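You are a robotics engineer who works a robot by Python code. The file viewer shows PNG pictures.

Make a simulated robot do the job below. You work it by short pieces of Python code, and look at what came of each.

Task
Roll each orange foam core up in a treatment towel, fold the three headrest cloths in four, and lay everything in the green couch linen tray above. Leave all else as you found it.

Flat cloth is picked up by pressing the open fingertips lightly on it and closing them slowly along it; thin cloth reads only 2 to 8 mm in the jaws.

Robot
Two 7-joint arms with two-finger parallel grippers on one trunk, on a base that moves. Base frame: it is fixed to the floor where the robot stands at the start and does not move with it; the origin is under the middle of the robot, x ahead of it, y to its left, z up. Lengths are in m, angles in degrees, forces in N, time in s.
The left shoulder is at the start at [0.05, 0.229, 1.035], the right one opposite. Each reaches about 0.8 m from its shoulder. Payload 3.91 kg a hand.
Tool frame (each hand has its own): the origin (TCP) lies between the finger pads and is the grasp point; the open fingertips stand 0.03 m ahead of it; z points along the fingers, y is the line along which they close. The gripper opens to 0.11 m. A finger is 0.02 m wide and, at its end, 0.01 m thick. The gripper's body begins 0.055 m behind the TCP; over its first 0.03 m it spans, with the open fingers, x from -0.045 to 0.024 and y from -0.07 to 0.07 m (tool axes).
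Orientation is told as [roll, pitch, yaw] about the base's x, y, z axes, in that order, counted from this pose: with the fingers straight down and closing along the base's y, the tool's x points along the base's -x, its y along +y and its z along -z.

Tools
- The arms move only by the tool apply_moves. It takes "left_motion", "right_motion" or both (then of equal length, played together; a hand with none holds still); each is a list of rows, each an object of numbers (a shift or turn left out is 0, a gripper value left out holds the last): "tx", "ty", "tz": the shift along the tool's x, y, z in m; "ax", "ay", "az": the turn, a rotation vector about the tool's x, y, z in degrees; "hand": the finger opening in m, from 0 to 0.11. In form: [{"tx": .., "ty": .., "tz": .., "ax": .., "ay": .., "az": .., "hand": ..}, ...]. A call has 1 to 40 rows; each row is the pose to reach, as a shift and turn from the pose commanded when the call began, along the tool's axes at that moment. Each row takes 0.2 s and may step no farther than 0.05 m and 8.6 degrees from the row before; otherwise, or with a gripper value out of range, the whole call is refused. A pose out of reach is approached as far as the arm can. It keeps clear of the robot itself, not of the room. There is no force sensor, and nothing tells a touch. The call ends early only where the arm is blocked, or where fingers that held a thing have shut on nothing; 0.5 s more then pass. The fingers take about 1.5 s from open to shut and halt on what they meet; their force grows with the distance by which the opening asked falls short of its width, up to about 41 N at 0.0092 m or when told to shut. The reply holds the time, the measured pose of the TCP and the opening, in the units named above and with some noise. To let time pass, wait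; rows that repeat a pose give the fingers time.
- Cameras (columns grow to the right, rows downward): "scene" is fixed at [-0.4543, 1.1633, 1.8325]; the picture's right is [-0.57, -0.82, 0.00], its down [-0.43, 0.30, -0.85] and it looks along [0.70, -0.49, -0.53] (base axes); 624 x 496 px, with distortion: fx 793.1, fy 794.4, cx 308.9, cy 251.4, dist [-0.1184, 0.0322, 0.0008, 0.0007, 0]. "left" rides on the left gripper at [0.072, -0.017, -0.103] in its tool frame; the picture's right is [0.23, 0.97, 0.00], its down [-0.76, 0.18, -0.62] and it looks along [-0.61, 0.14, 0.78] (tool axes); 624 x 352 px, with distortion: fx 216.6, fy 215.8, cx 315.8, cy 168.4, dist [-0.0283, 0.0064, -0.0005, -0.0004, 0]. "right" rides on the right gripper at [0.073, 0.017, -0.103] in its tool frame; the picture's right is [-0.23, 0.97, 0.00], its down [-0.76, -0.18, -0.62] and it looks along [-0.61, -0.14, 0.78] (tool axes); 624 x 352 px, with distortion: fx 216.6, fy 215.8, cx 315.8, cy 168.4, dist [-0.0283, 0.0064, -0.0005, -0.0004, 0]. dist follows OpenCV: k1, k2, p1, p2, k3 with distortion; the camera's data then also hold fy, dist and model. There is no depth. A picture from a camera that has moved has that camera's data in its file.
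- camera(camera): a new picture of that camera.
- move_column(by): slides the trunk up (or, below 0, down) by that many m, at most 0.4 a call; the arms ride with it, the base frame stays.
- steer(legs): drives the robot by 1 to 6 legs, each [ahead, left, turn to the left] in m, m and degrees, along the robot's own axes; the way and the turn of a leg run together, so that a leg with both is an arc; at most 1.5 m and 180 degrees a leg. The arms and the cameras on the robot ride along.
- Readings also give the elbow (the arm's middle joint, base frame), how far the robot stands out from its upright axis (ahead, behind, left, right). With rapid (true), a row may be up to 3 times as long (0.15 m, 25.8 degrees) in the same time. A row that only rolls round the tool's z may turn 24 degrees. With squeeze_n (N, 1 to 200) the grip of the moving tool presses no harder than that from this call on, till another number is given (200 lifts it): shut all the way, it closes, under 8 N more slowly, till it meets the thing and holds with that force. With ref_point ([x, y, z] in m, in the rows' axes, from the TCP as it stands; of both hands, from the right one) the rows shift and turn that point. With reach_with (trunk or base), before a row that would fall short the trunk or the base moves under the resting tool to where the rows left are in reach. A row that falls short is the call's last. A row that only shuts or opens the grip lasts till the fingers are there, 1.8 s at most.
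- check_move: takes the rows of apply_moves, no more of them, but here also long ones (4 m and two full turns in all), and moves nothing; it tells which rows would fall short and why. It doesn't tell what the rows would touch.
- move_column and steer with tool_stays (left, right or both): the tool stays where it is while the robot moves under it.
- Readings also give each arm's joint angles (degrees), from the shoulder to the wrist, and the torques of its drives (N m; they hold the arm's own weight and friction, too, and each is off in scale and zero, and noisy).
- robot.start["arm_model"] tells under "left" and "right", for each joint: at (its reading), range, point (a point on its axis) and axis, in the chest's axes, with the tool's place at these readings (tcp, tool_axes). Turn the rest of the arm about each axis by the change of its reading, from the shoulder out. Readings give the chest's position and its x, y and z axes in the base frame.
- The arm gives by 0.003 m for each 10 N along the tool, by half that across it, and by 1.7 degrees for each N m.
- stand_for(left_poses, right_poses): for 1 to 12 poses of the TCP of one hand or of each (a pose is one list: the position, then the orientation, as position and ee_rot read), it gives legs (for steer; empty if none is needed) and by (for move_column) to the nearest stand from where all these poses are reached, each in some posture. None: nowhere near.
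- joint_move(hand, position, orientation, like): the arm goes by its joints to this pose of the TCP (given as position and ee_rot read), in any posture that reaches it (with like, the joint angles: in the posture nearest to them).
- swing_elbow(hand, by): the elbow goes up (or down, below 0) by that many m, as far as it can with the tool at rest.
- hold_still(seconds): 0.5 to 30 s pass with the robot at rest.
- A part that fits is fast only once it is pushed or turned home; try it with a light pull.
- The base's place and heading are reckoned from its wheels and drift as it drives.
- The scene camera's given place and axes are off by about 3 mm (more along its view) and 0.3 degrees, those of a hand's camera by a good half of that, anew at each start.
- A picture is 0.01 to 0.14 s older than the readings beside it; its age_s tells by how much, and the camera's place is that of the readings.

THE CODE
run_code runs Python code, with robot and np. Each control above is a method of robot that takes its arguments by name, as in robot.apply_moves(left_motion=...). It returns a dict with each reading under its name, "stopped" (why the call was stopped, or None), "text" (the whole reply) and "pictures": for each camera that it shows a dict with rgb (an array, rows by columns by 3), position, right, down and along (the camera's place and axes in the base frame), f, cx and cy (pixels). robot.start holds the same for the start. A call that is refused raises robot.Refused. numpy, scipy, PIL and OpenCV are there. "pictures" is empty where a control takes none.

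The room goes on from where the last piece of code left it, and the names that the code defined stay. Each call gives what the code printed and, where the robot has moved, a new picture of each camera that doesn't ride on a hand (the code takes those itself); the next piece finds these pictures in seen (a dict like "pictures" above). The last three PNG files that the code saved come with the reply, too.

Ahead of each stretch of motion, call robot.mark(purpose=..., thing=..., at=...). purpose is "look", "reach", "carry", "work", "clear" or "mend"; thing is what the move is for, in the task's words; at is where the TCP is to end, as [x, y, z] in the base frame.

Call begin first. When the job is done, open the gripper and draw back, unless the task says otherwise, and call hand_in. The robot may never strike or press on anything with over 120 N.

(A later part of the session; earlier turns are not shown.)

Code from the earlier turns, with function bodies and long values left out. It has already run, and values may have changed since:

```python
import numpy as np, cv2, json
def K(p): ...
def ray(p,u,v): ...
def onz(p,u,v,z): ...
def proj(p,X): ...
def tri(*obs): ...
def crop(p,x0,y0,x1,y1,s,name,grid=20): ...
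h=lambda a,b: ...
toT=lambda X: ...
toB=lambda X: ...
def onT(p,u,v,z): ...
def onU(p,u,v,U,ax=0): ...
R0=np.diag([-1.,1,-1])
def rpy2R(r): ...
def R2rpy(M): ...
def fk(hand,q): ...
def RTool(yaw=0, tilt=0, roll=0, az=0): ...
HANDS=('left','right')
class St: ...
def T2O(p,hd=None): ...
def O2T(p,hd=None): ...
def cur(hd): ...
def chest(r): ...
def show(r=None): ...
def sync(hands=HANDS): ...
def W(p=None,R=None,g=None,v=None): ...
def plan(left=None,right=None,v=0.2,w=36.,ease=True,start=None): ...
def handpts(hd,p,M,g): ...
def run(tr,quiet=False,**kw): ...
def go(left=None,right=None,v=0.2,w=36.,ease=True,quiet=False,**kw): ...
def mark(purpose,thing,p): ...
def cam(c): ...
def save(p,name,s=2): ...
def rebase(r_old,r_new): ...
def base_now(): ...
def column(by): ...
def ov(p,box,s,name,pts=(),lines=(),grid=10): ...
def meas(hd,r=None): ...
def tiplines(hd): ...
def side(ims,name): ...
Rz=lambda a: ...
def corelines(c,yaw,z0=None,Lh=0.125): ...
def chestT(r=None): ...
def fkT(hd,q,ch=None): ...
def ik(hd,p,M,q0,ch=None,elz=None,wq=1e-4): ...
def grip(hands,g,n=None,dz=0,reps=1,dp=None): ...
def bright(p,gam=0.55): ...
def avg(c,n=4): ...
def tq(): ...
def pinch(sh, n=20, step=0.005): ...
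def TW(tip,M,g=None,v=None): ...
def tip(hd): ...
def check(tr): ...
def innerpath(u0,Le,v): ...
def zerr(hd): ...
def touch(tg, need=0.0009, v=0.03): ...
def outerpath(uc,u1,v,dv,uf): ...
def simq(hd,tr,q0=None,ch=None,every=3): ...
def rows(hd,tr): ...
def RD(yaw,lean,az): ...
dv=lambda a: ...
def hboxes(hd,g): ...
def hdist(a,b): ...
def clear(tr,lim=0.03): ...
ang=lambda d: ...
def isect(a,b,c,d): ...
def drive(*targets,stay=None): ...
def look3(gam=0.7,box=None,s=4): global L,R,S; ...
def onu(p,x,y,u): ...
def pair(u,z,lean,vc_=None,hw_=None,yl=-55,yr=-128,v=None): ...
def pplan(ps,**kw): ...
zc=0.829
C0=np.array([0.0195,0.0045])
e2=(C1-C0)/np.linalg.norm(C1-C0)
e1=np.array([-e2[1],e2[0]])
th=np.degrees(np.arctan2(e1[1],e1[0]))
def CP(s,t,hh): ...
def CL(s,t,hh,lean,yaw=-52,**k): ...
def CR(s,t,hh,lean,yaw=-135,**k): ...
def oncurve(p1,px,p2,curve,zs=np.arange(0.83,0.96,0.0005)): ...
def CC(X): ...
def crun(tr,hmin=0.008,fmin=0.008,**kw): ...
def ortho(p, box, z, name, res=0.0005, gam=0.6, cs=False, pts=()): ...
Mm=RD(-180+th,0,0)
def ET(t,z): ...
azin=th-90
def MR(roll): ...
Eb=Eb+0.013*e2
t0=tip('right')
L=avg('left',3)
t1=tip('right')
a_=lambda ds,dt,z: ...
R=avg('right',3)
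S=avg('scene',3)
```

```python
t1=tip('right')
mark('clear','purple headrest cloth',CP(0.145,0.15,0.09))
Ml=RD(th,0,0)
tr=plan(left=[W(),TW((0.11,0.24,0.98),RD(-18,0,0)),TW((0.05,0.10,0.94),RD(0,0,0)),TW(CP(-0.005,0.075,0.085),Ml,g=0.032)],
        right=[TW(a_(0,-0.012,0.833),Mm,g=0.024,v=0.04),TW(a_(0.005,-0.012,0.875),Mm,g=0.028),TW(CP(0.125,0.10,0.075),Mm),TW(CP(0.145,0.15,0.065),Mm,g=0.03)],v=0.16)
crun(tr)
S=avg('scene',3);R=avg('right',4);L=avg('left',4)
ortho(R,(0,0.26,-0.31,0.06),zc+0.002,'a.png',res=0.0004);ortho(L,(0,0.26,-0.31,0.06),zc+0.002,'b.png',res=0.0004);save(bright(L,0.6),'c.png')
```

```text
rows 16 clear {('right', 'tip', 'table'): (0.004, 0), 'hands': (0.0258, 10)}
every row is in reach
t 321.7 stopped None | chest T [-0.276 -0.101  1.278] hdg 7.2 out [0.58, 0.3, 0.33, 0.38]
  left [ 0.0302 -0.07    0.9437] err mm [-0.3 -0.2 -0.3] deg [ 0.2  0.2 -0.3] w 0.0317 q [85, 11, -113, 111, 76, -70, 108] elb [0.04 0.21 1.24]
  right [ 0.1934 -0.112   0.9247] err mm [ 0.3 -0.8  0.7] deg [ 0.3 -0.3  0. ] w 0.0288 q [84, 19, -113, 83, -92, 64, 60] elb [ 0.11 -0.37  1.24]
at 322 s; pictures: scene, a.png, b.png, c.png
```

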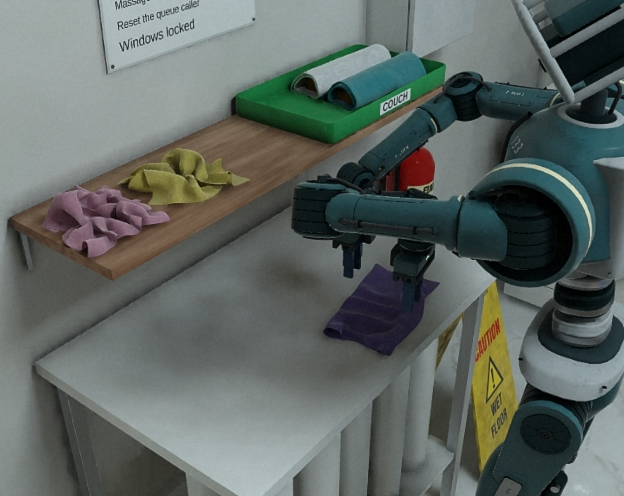

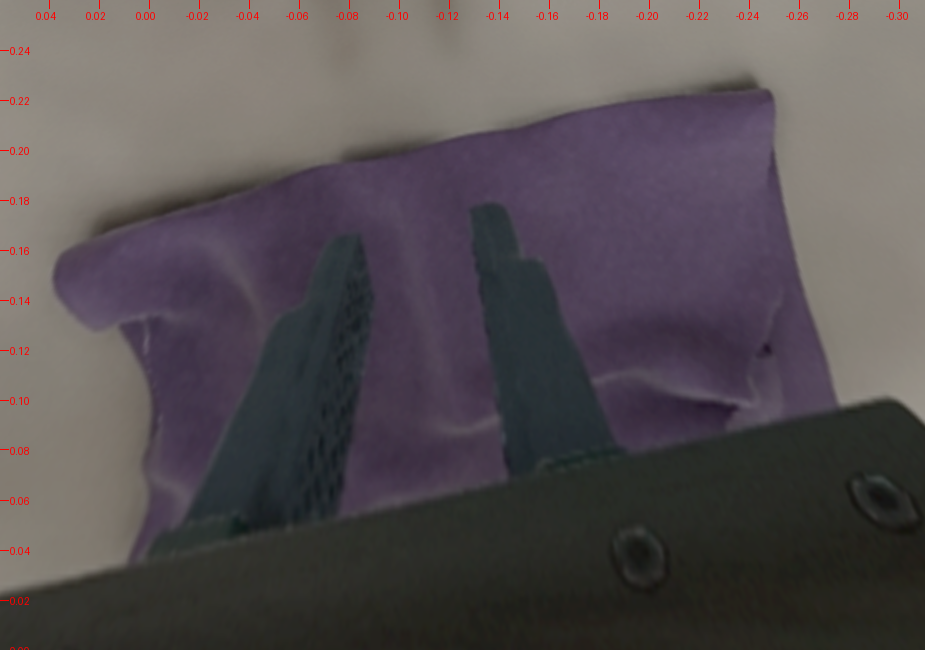

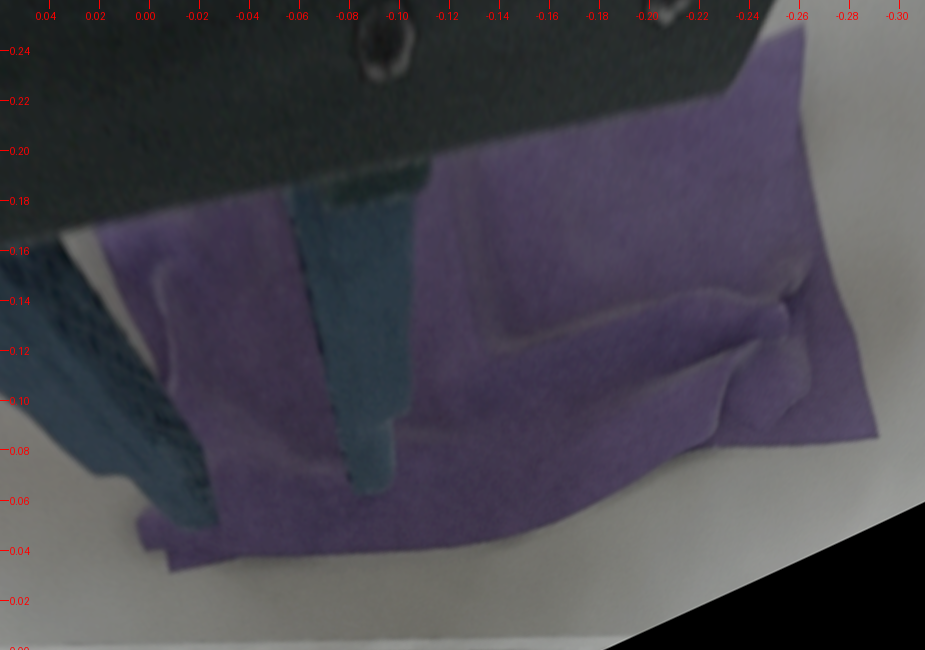

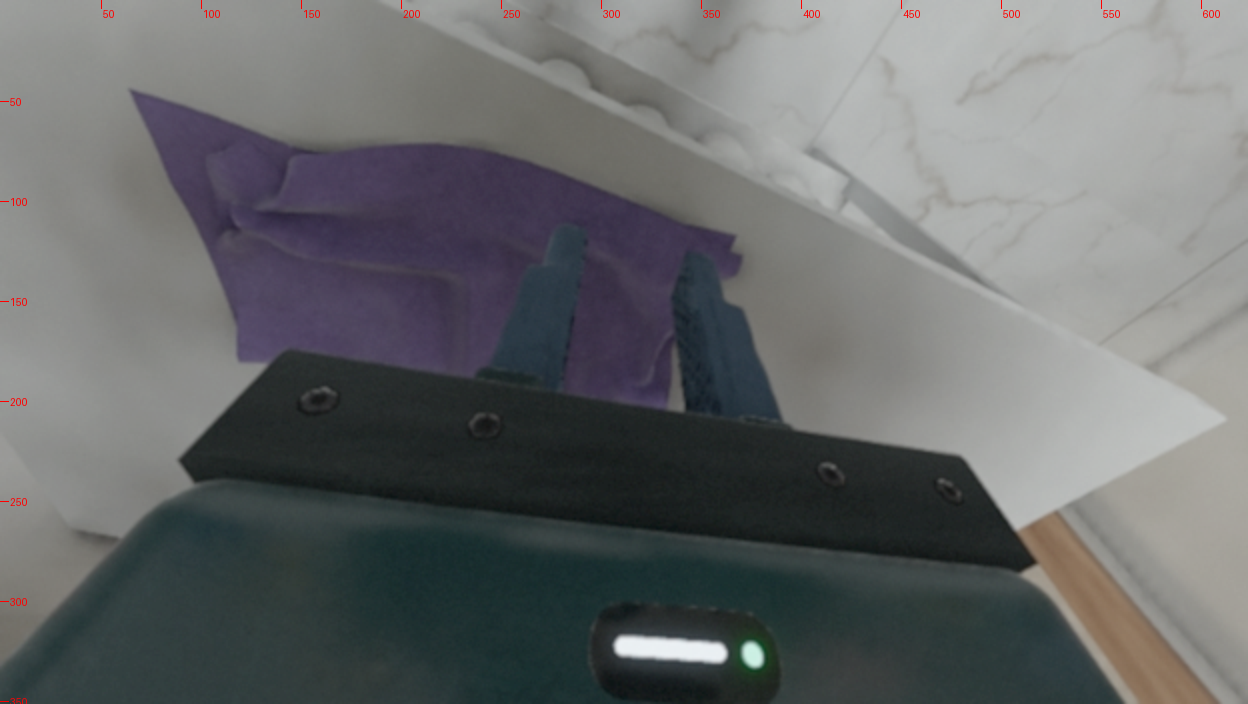

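```python
Pf=CP(0.133,0.142,0)[:2]
mark('reach','purple headrest cloth',np.r_[Pf,0.855])
crun(plan(right=[TW(np.r_[Pf,0.842],Mm,g=0.03),TW(np.r_[Pf,0.823],Mm,v=0.03)],v=0.1),quiet=True)
print('press',round(zerr('right')*1000,1),meas('right')[0])
pinch({'right':np.r_[e2*0.0078,0]},n=20,step=0.005)
mark('work','purple headrest cloth',np.r_[Pf+0.028*e1,0.865])
tr=plan(left=[W(),TW(CP(-0.005,0.125,0.055),Ml)],right=[TW(np.r_[Pf+0.005*e2+0.002*e1,0.833],Mm,v=0.03),TW(np.r_[Pf+0.03*e1,0.835],Mm,v=0.04)],v=0.08)
crun(tr)
S=avg('scene',3);R=avg('right',4);L=avg('left',4)
ortho(R,(0,0.26,-0.31,0.06),zc+0.002,'a.png',res=0.0004);ortho(L,(0,0.2,-0.31,0.06),zc+0.001,'b.png',res=0.0004,gam=0.5);ov(bright(S,0.6),(310,250,450,365),8,'c.png')
```

```text
rows 7 clear {('right', 'tip', 'table'): (-0.006, 6), ('right', 'fing', 'table'): (0.024, 6), 'hands': (0.0484, 2)}
every row is in reach
press 2.5 [ 0.1798 -0.1062  0.8555]
t 324.8 stopped None | chest T [-0.277 -0.101  1.277] hdg 7.2 out [0.57, 0.3, 0.33, 0.37]
  left [ 0.0298 -0.0698  0.944 ] err mm [-0.8  0.1 -0. ] deg [0.1 0.2 0.2] w 0.0317 q [85, 11, -113, 111, 76, -70, 109] elb [0.04 0.21 1.24]
  right [ 0.1819 -0.1132  0.8554] err mm [0.5 0.4 2.4] deg [ 0.3 -0.3 -0.2] w 0.0007 q [77, 16, -116, 77, -97, 59, 61] elb [ 0.1  -0.35  1.2 ]
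rows 7 clear {('right', 'tip', 'table'): (-0.0026, 0), ('right', 'fing', 'table'): (0.0274, 0), 'hands': (0.0522, 1)}
every row is in reach
t 326.6 stopped None | chest T [-0.276 -0.101  1.277] hdg 7.2 out [0.6, 0.3, 0.3, 0.36]
  left [ 0.0414 -0.1191  0.9142] err mm [ 0.2 -0.4  0.2] deg [0.1 0.3 0.2] w 0.0317 q [80, 1, -113, 99, 76, -69, 108] elb [0.05 0.16 1.22]
  right [ 0.2089 -0.1     0.8661] err mm [-0.1 -0.4  1.1] deg [ 0.1 -0.2 -0.3] w 0.0007 q [77, 13, -113, 69, -94, 61, 55] elb [ 0.1  -0.34  1.2 ]
at 327 s; pictures: scene, a.png, b.png, c.png
```

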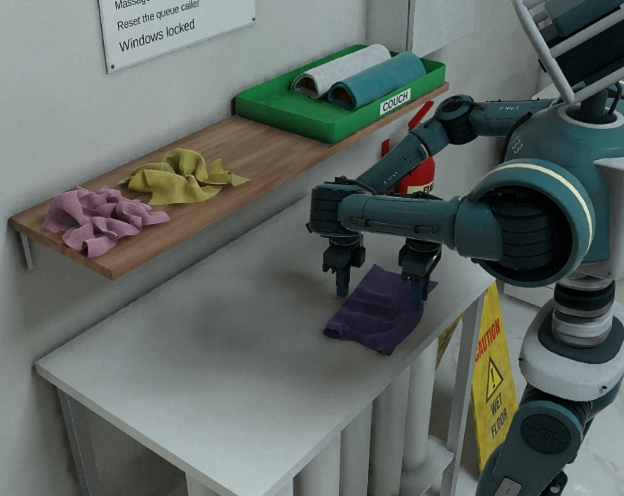

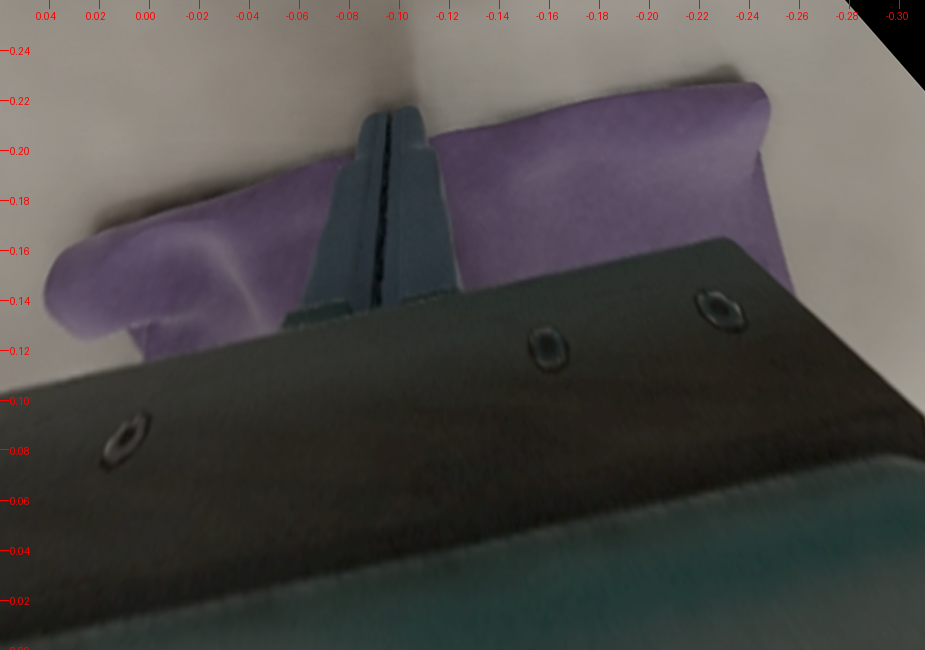

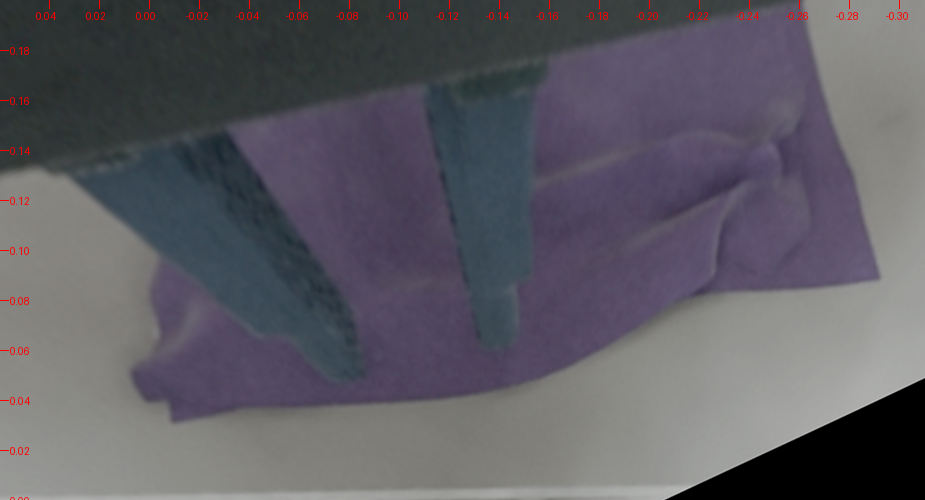

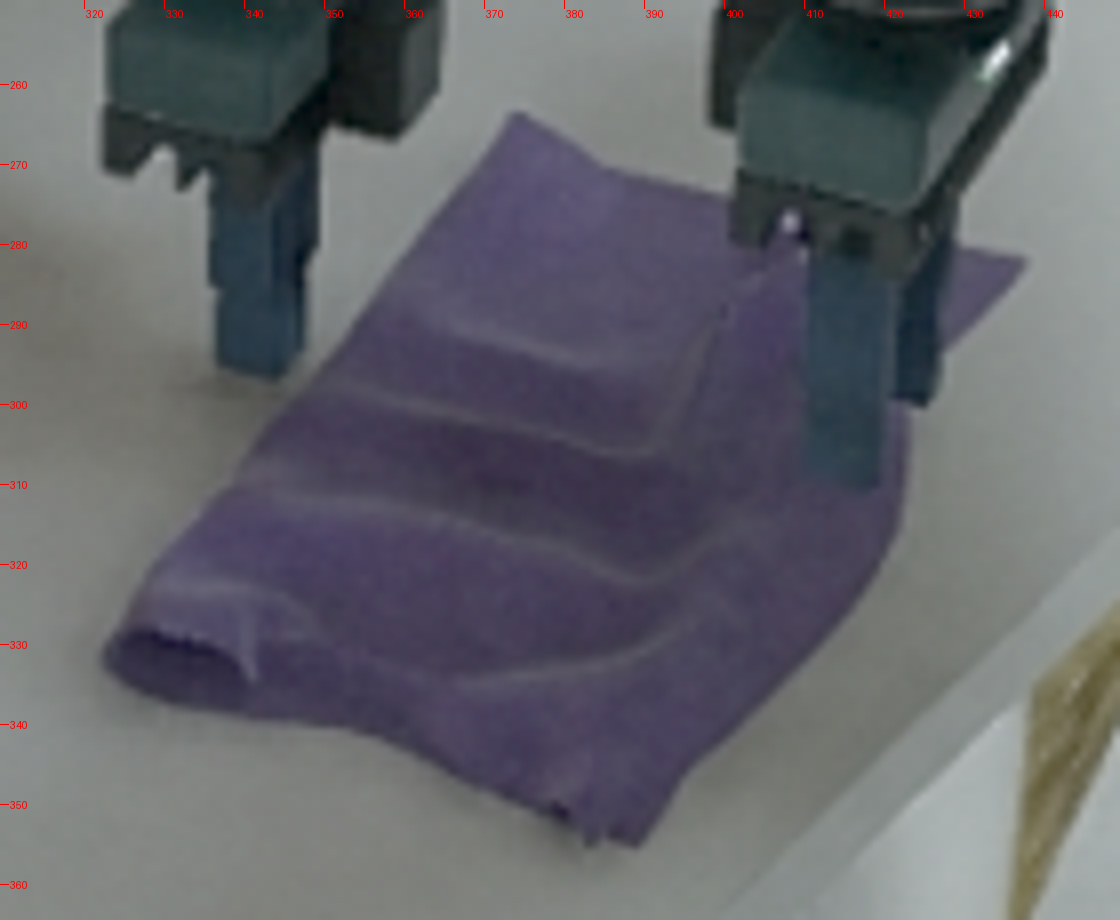

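```python
Mf=RD(-90+th,0,0)
def CZ(s,t,z): return np.r_[C0+s*e1+t*e2,z]
mark('mend','purple headrest cloth',CZ(0.175,0.142,0.855))
tr=plan(right=[TW(CZ(0.165,0.142,0.852),RD(-145+th,0,0),g=0.02),TW(CZ(0.15,0.142,0.85),RD(-100+th,0,0),g=0.04),TW(CZ(0.145,0.142,0.84),Mf),TW(CZ(0.145,0.142,0.8243),Mf,v=0.03)],v=0.1,w=42)
crun(tr,quiet=True)
print('press',round(zerr('right')*1000,1),meas('right')[0])
go(right=[TW(CZ(0.175,0.142,0.8243),Mf,v=0.03)])
S=avg('scene',3);R=avg('right',4);L=avg('left',4)
save(bright(R,0.55),'a.png');ortho(L,(0,0.2,-0.31,0.06),zc+0.001,'b.png',res=0.0004,gam=0.5);ov(bright(S,0.6),(310,250,450,365),8,'c.png')
```

```text
rows 15 clear {('right', 'tip', 'table'): (-0.0047, 14), ('right', 'fing', 'table'): (0.0253, 14), 'hands': (0.0329, 9)}
every row is in reach
press 1.4 [ 0.1915 -0.1032  0.8557]
t 331.5 stopped None | chest T [-0.276 -0.101  1.278] hdg 7.2 out [0.56, 0.3, 0.3, 0.34]
  left [ 0.0413 -0.1186  0.9143] err mm [0.1 0.1 0.3] deg [0.  0.3 0.2] w 0.0317 q [80, 1, -114, 99, 76, -69, 108] elb [0.05 0.16 1.22]
  right [ 0.2206 -0.097   0.8557] err mm [-0.1  0.   1.4] deg [-0.1 -0.1 -0.1] w 0.041 q [75, 10, -114, 63, -92, 60, -39] elb [ 0.1  -0.32  1.19]
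at 331 s; pictures: scene, a.png, b.png, c.png
```

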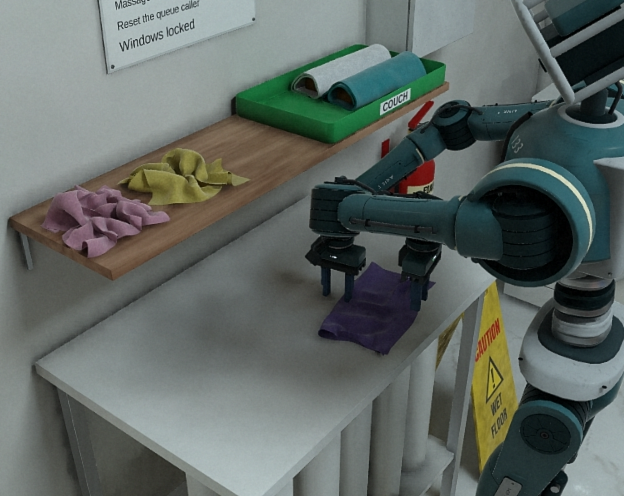

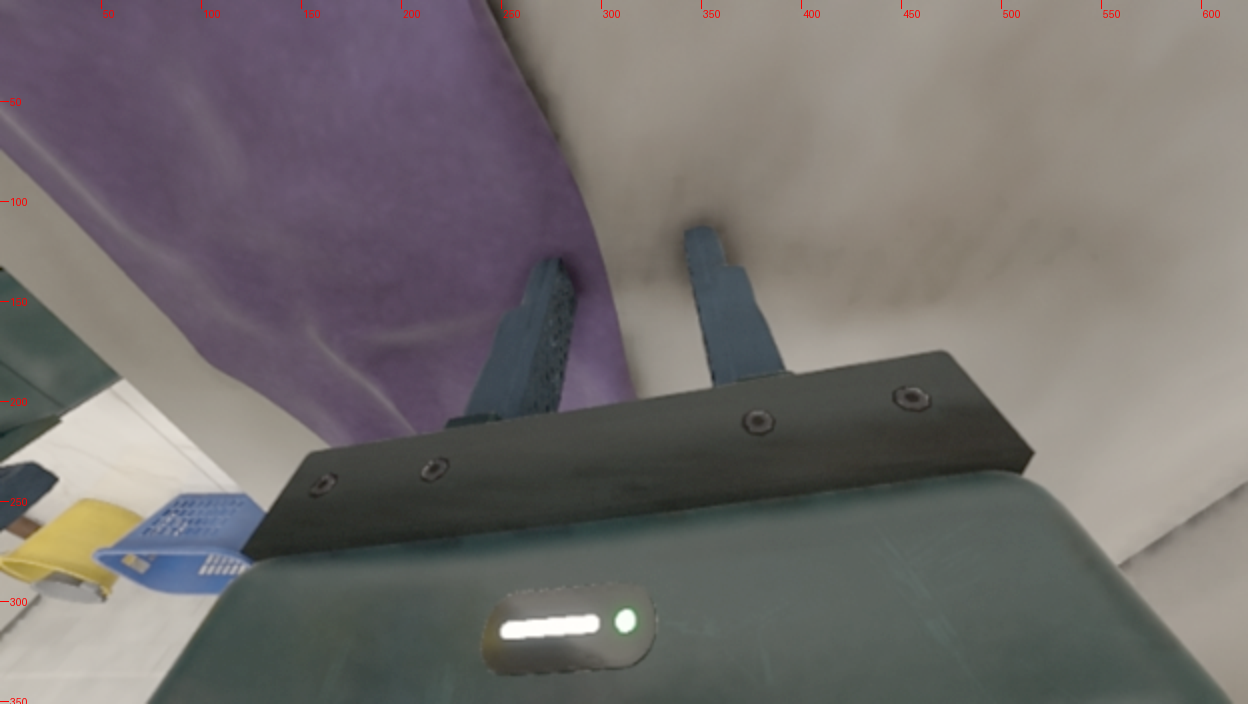

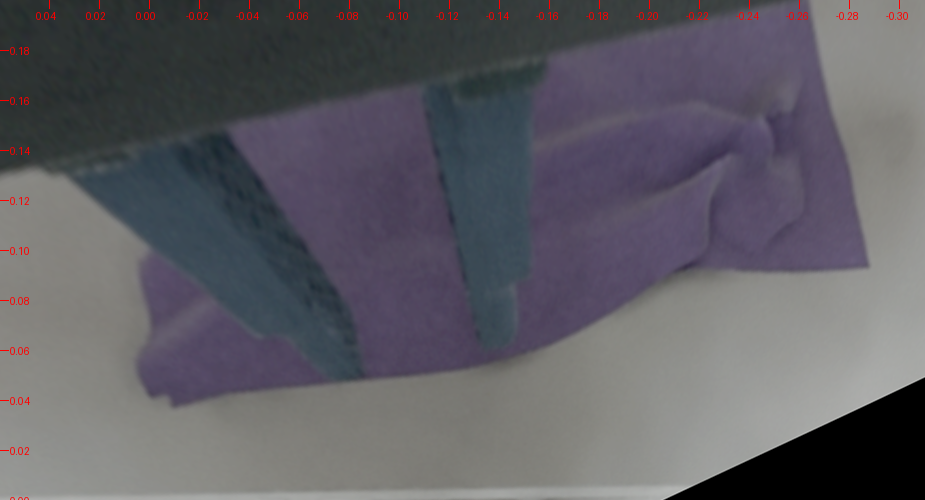

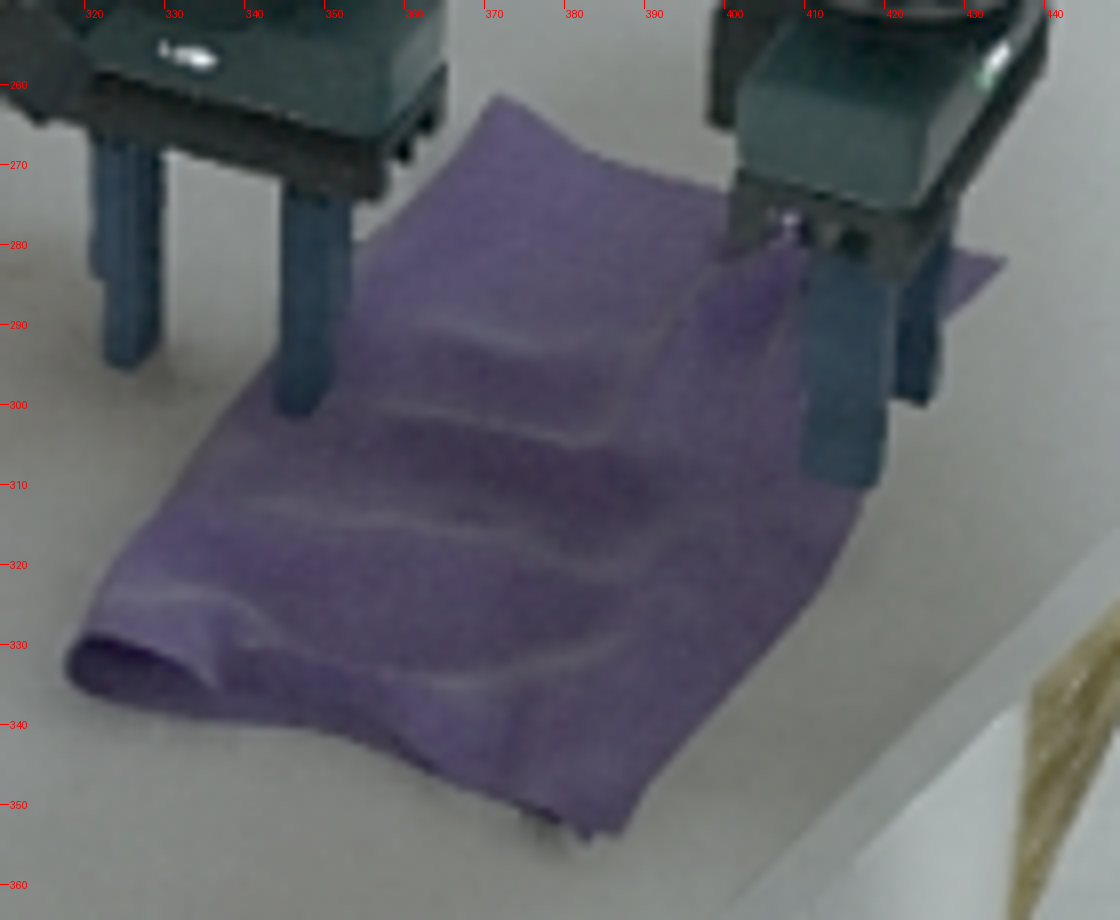

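```python
Pn=np.array([0.078,-0.140])
mark('reach','purple headrest cloth',np.r_[Pn,0.857])
tr=plan(left=[TW(np.r_[Pn,0.845],Ml,g=0.05),TW(np.r_[Pn,0.8275],Ml,v=0.03)],right=[W(),TW(CZ(0.175,0.142,0.8232),Mf)],v=0.1)
crun(tr,quiet=True)
print('press',{hd:(round(zerr(hd)*1000,1),meas(hd)[0].round(4)) for hd in HANDS})
for k in range(3):
    if zerr('left')>0.0013: break
    go(left=[W(cur('left')[0]-[0,0,0.0018],v=0.03)],quiet=True); print('press',round(zerr('left')*1000,1),meas('left')[0].round(4))
pinch({'left':np.r_[e2*0.004,0],'right':np.r_[-e1*0.018,0]},n=20,step=0.005)
S=avg('scene',3);R=avg('right',4);L=avg('left',4)
ov(bright(R,0.55),(150,20,450,220),4,'a.png');ov(bright(L,0.5),(150,20,450,220),4,'b.png');ov(bright(S,0.6),(310,250,450,365),8,'c.png')
```

```text
rows 7 clear {('left', 'tip', 'table'): (-0.0015, 6), ('left', 'fing', 'table'): (0.0285, 6), ('right', 'tip', 'table'): (-0.0058, 6), ('right', 'fing', 'table'): (0.0242, 6), 'hands': (0.0336, 3)}
every row is in reach
press {'left': (np.float64(0.1), array([ 0.0777, -0.1405,  0.8576])), 'right': (np.float64(2.4), array([ 0.2207, -0.0971,  0.8556]))}
press 1.2 [ 0.0778 -0.1405  0.8569]
press 2.8 [ 0.0777 -0.1407  0.8567]
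t 336.8 stopped None | chest T [-0.277 -0.101  1.278] hdg 7.2 out [0.55, 0.3, 0.3, 0.35]
  left [ 0.0789 -0.1447  0.8566] err mm [ 0.1 -0.8  2.7] deg [-0.1 -0.2 -0.3] w 0.0022 q [73, -6, -116, 80, 76, -64, 98] elb [0.04 0.12 1.18]
  right [ 0.2033 -0.1012  0.8558] err mm [ 0.2 -0.3  2.6] deg [ 0.  -0.1  0.1] w 0.0 q [77, 12, -116, 69, -93, 59, -35] elb [ 0.1  -0.33  1.2 ]
at 337 s; pictures: scene, a.png, b.png, c.png
```

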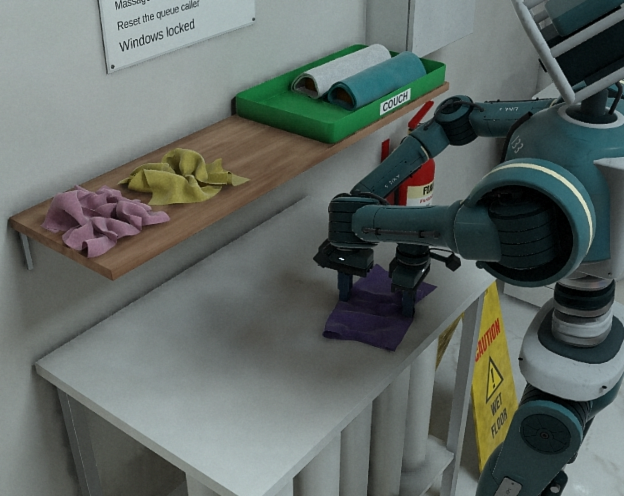

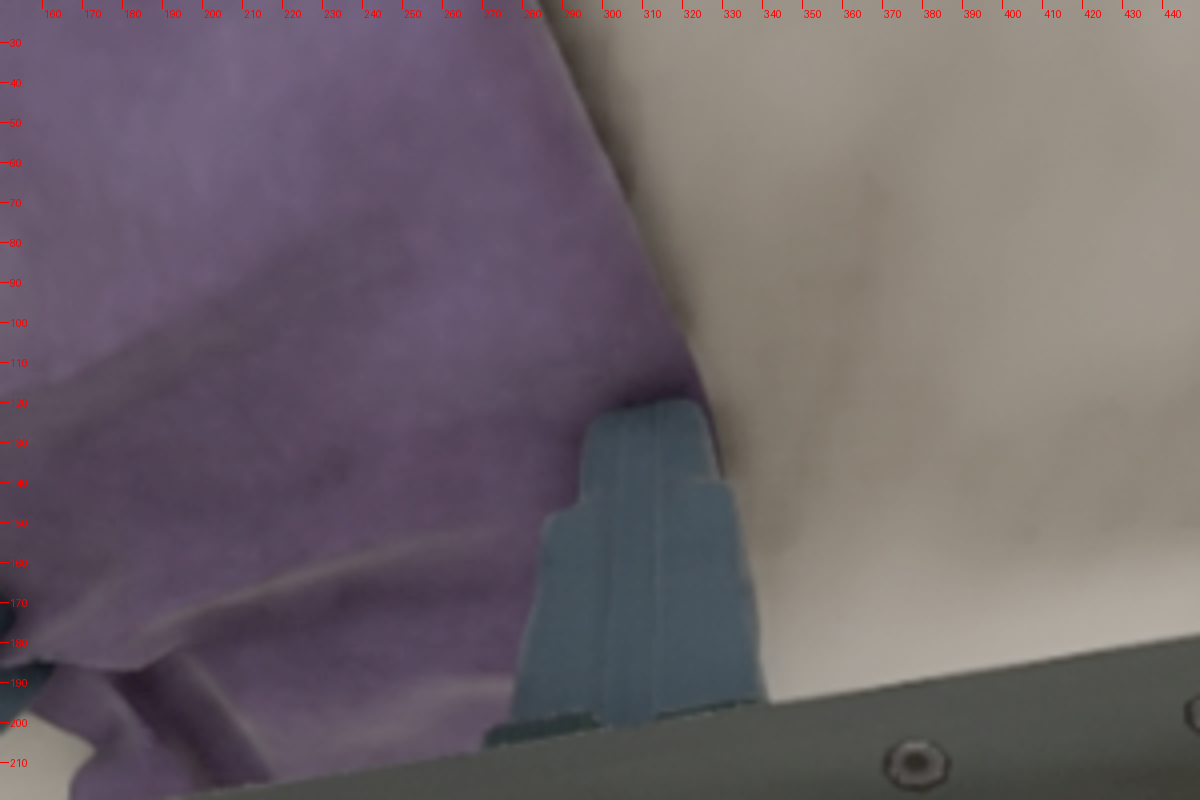

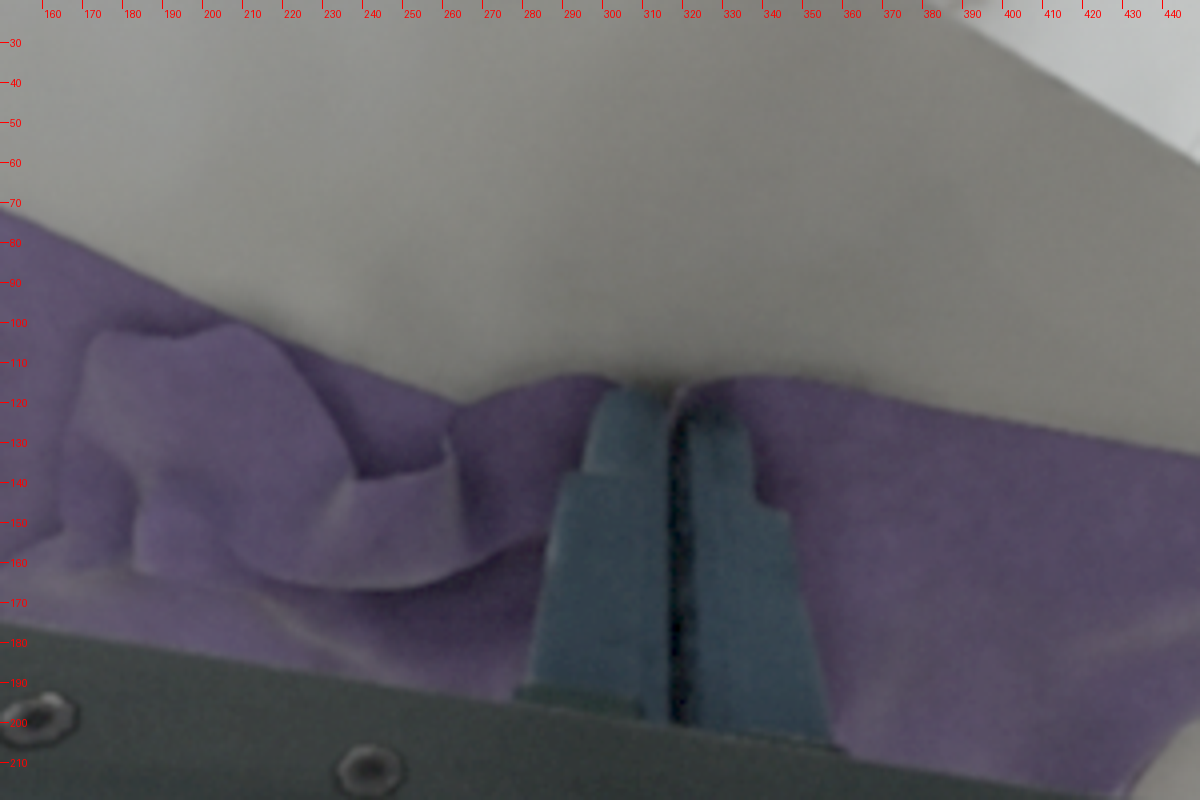

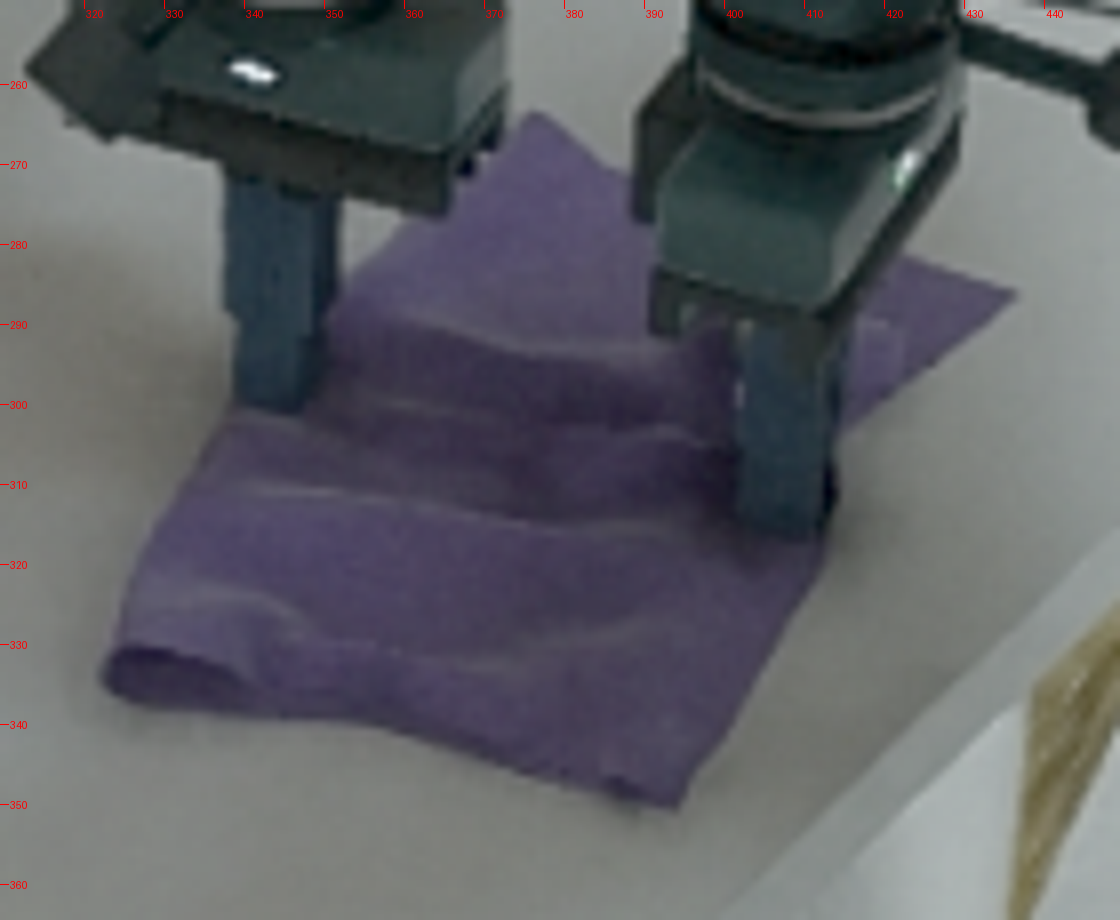

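```python
Mr=RD(-180+th,0.5,azin)     # a little lower on the finger that seemed to hover
print([round(float((Mr@np.array([0,k*0.03,0]))[2]),4) for k in(-1,1)])
mark('mend','purple headrest cloth',CZ(0.153,0.143,0.855))
tr=plan(right=[TW(CZ(0.16,0.142,0.842),Mf,v=0.06),TW(CZ(0.185,0.143,0.858),RD(-115+th,0,0),g=0.02),TW(CZ(0.18,0.143,0.86),RD(-160+th,0,0),g=0.05),TW(CZ(0.158,0.143,0.852),Mr,g=0.054)],v=0.1,w=42)
crun(tr)
S=avg('scene',3);R=avg('right',4)
ortho(R,(0.05,0.26,-0.31,0.06),zc+0.004,'a.png',res=0.0004,pts=[CZ(0.153,0.143,0)])
print(CC(onz(S,321.5,334,zc+0.006)),CC(onz(S,376.5,263.5,zc+0.012)))
```

```text
[-0.0003, 0.0003]
rows 14 clear {('right', 'tip', 'table'): (0.0008, 0), 'hands': (0.016, 0)}
every row is in reach
t 340.1 stopped None | chest T [-0.277 -0.101  1.278] hdg 7.2 out [0.59, 0.3, 0.3, 0.36]
  left [ 0.0787 -0.1448  0.8566] err mm [-0.1 -0.9  2.7] deg [-0.2 -0.4 -0.3] w 0.0022 q [73, -6, -116, 81, 76, -64, 98] elb [0.04 0.12 1.18]
  right [ 0.2042 -0.1022  0.8835] err mm [-0.  -0.9  1.5] deg [ 0.6 -0.3 -0.3] w 0.0533 q [80, 14, -115, 73, -92, 61, 57] elb [ 0.11 -0.34  1.22]
[0.154 0.007 0.006] [0.146 0.296 0.012]
at 340 s; pictures: scene, a.png
```

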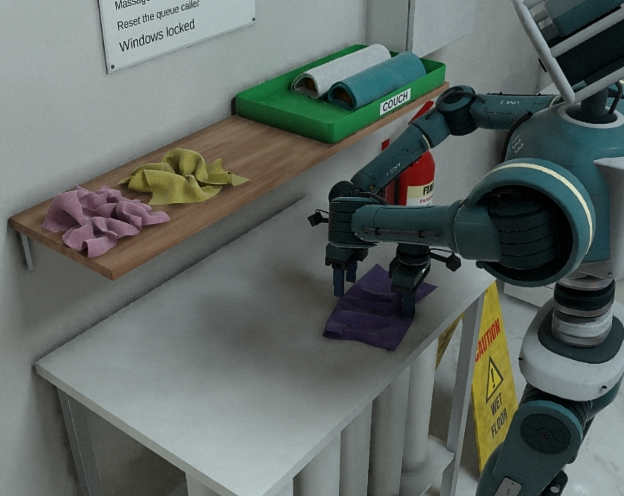

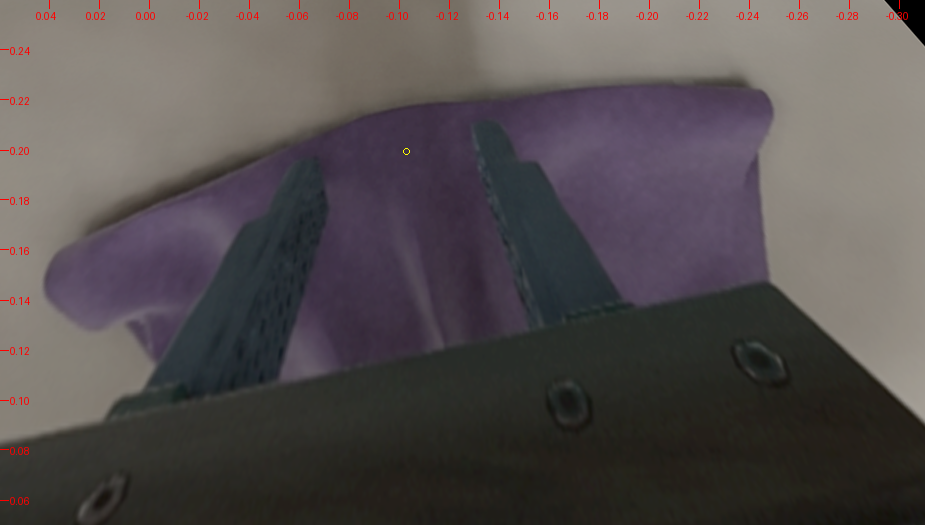

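```python
go(right=[TW(CZ(0.152,0.143,0.835),Mr,v=0.06),TW(CZ(0.152,0.143,0.8205),Mr,v=0.03)],quiet=True)
print('press',round(zerr('right')*1000,1),meas('right')[0].round(4))
pinch({'right':np.r_[e2*0.0135,0]},n=20,step=0.005)
S=avg('scene',3);R=avg('right',4)
save(bright(R,0.55),'a.png');ov(bright(S,0.6),(310,250,450,365),8,'c.png')
```

```text
press 4.9 [ 0.1982 -0.1029  0.8554]
t 344.1 stopped None | chest T [-0.277 -0.101  1.278] hdg 7.2 out [0.58, 0.3, 0.3, 0.36]
  left [ 0.0786 -0.1447  0.8566] err mm [-0.2 -0.8  2.7] deg [-0.2 -0.5 -0.3] w 0.0022 q [73, -6, -116, 81, 76, -64, 98] elb [0.04 0.12 1.18]
  right [ 0.2012 -0.1145  0.8556] err mm [-0.1  1.3  5.1] deg [ 0.4 -0.5 -0.2] w 0.0018 q [77, 14, -116, 72, -94, 58, 57] elb [ 0.1  -0.34  1.2 ]
at 344 s; pictures: scene, a.png, c.png
```

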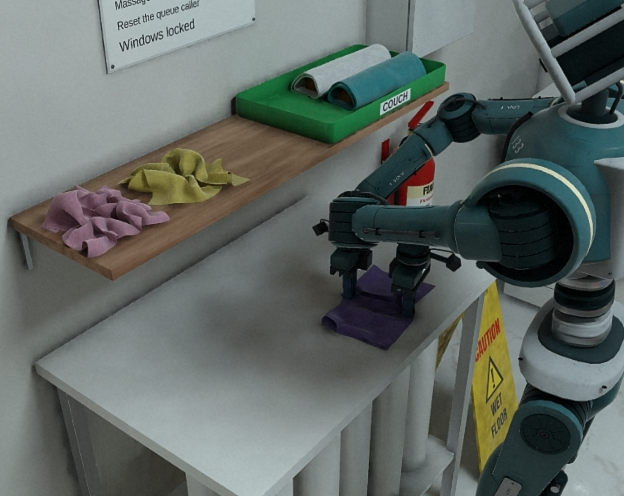

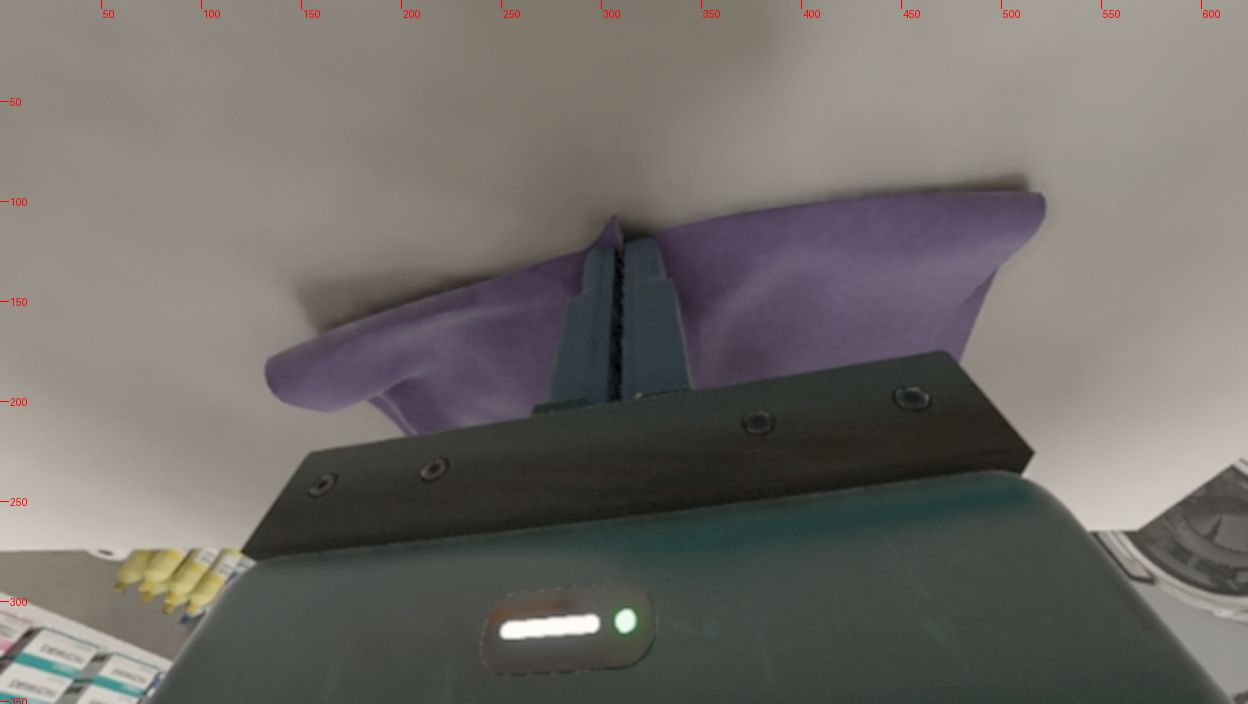

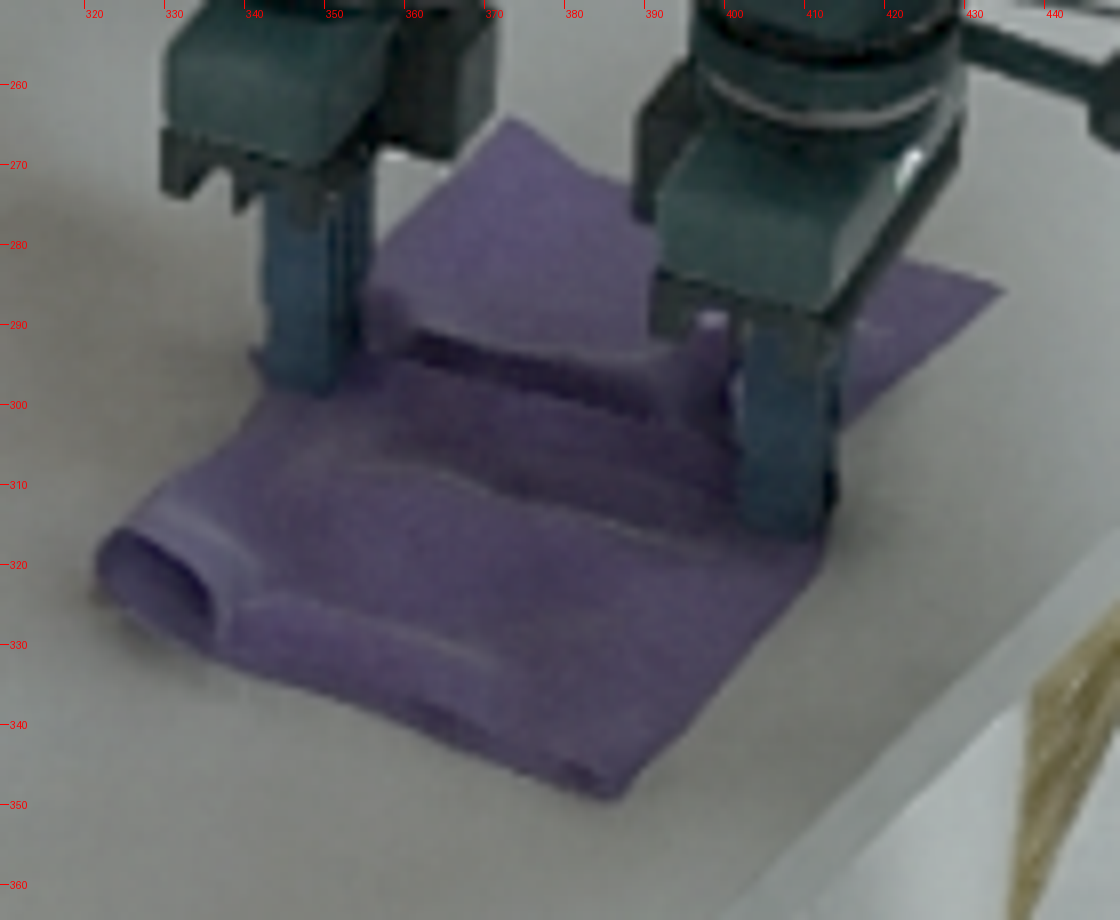

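```python
tl,trr=tip('left'),tip('right'); print(tl,trr)
ctr=(tl+trr)[:2]/2; half=np.linalg.norm((trr-tl)[:2])/2; az0=ang((trr-tl)[:2]); print(ctr,half,az0)
def ZP(c,z,rot,lean=0,hf=None,laz=0,out=0,v=None,g=None):
    # pair of hands about centre c; rot: turn of the pair from the start (deg); lean toward laz
    hf=half if hf is None else hf; d=np.array(dv(az0+rot))[:2]
    Rl=RTool(0,lean,0,laz)@R0.T@RD(th+rot,out,az0+rot); Rr=RTool(0,lean,0,laz)@R0.T@RD(th+rot-180,out,az0+rot+180)
    return TW(np.r_[np.array(c)-hf*d,z],Rl,g=g,v=v),TW(np.r_[np.array(c)+hf*d,z],Rr,g=g,v=v)
mark('work','purple headrest cloth',np.r_[trr[:2],0.92])
crun(pplan([ZP(ctr,0.84,0,v=0.04),ZP(ctr,0.895,0,v=0.07)]))
look3(0.5,box=(310,240,450,365),s=8)
```

```text
[ 0.0789 -0.1439  0.8239] [ 0.2013 -0.1161  0.8205]
[ 0.1401 -0.13  ] 0.06280104041643263 12.809480352043149
rows 8 clear {('left', 'tip', 'table'): (-0.0031, 0), ('left', 'fing', 'table'): (0.0269, 0), ('right', 'tip', 'table'): (-0.0057, 0), ('right', 'fing', 'table'): (0.0242, 0), 'hands': (0.0356, 0)}
every row is in reach
t 346.0 stopped None | chest T [-0.276 -0.101  1.278] hdg 7.2 out [0.59, 0.3, 0.3, 0.39]
  left [ 0.078  -0.144   0.9252] err mm [-0.8 -0.1  0.2] deg [0.2 0.  0.1] w 0.0022 q [81, -3, -111, 89, 80, -70, 101] elb [0.05 0.14 1.22]
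  right [ 0.2012 -0.1169  0.9268] err mm [-0.2 -0.8  1.8] deg [ 0.3 -0.3 -0.2] w 0.0018 q [85, 19, -114, 81, -91, 64, 59] elb [ 0.11 -0.37  1.24]
at 346 s; pictures: scene, a.png, b.png, c.png
```

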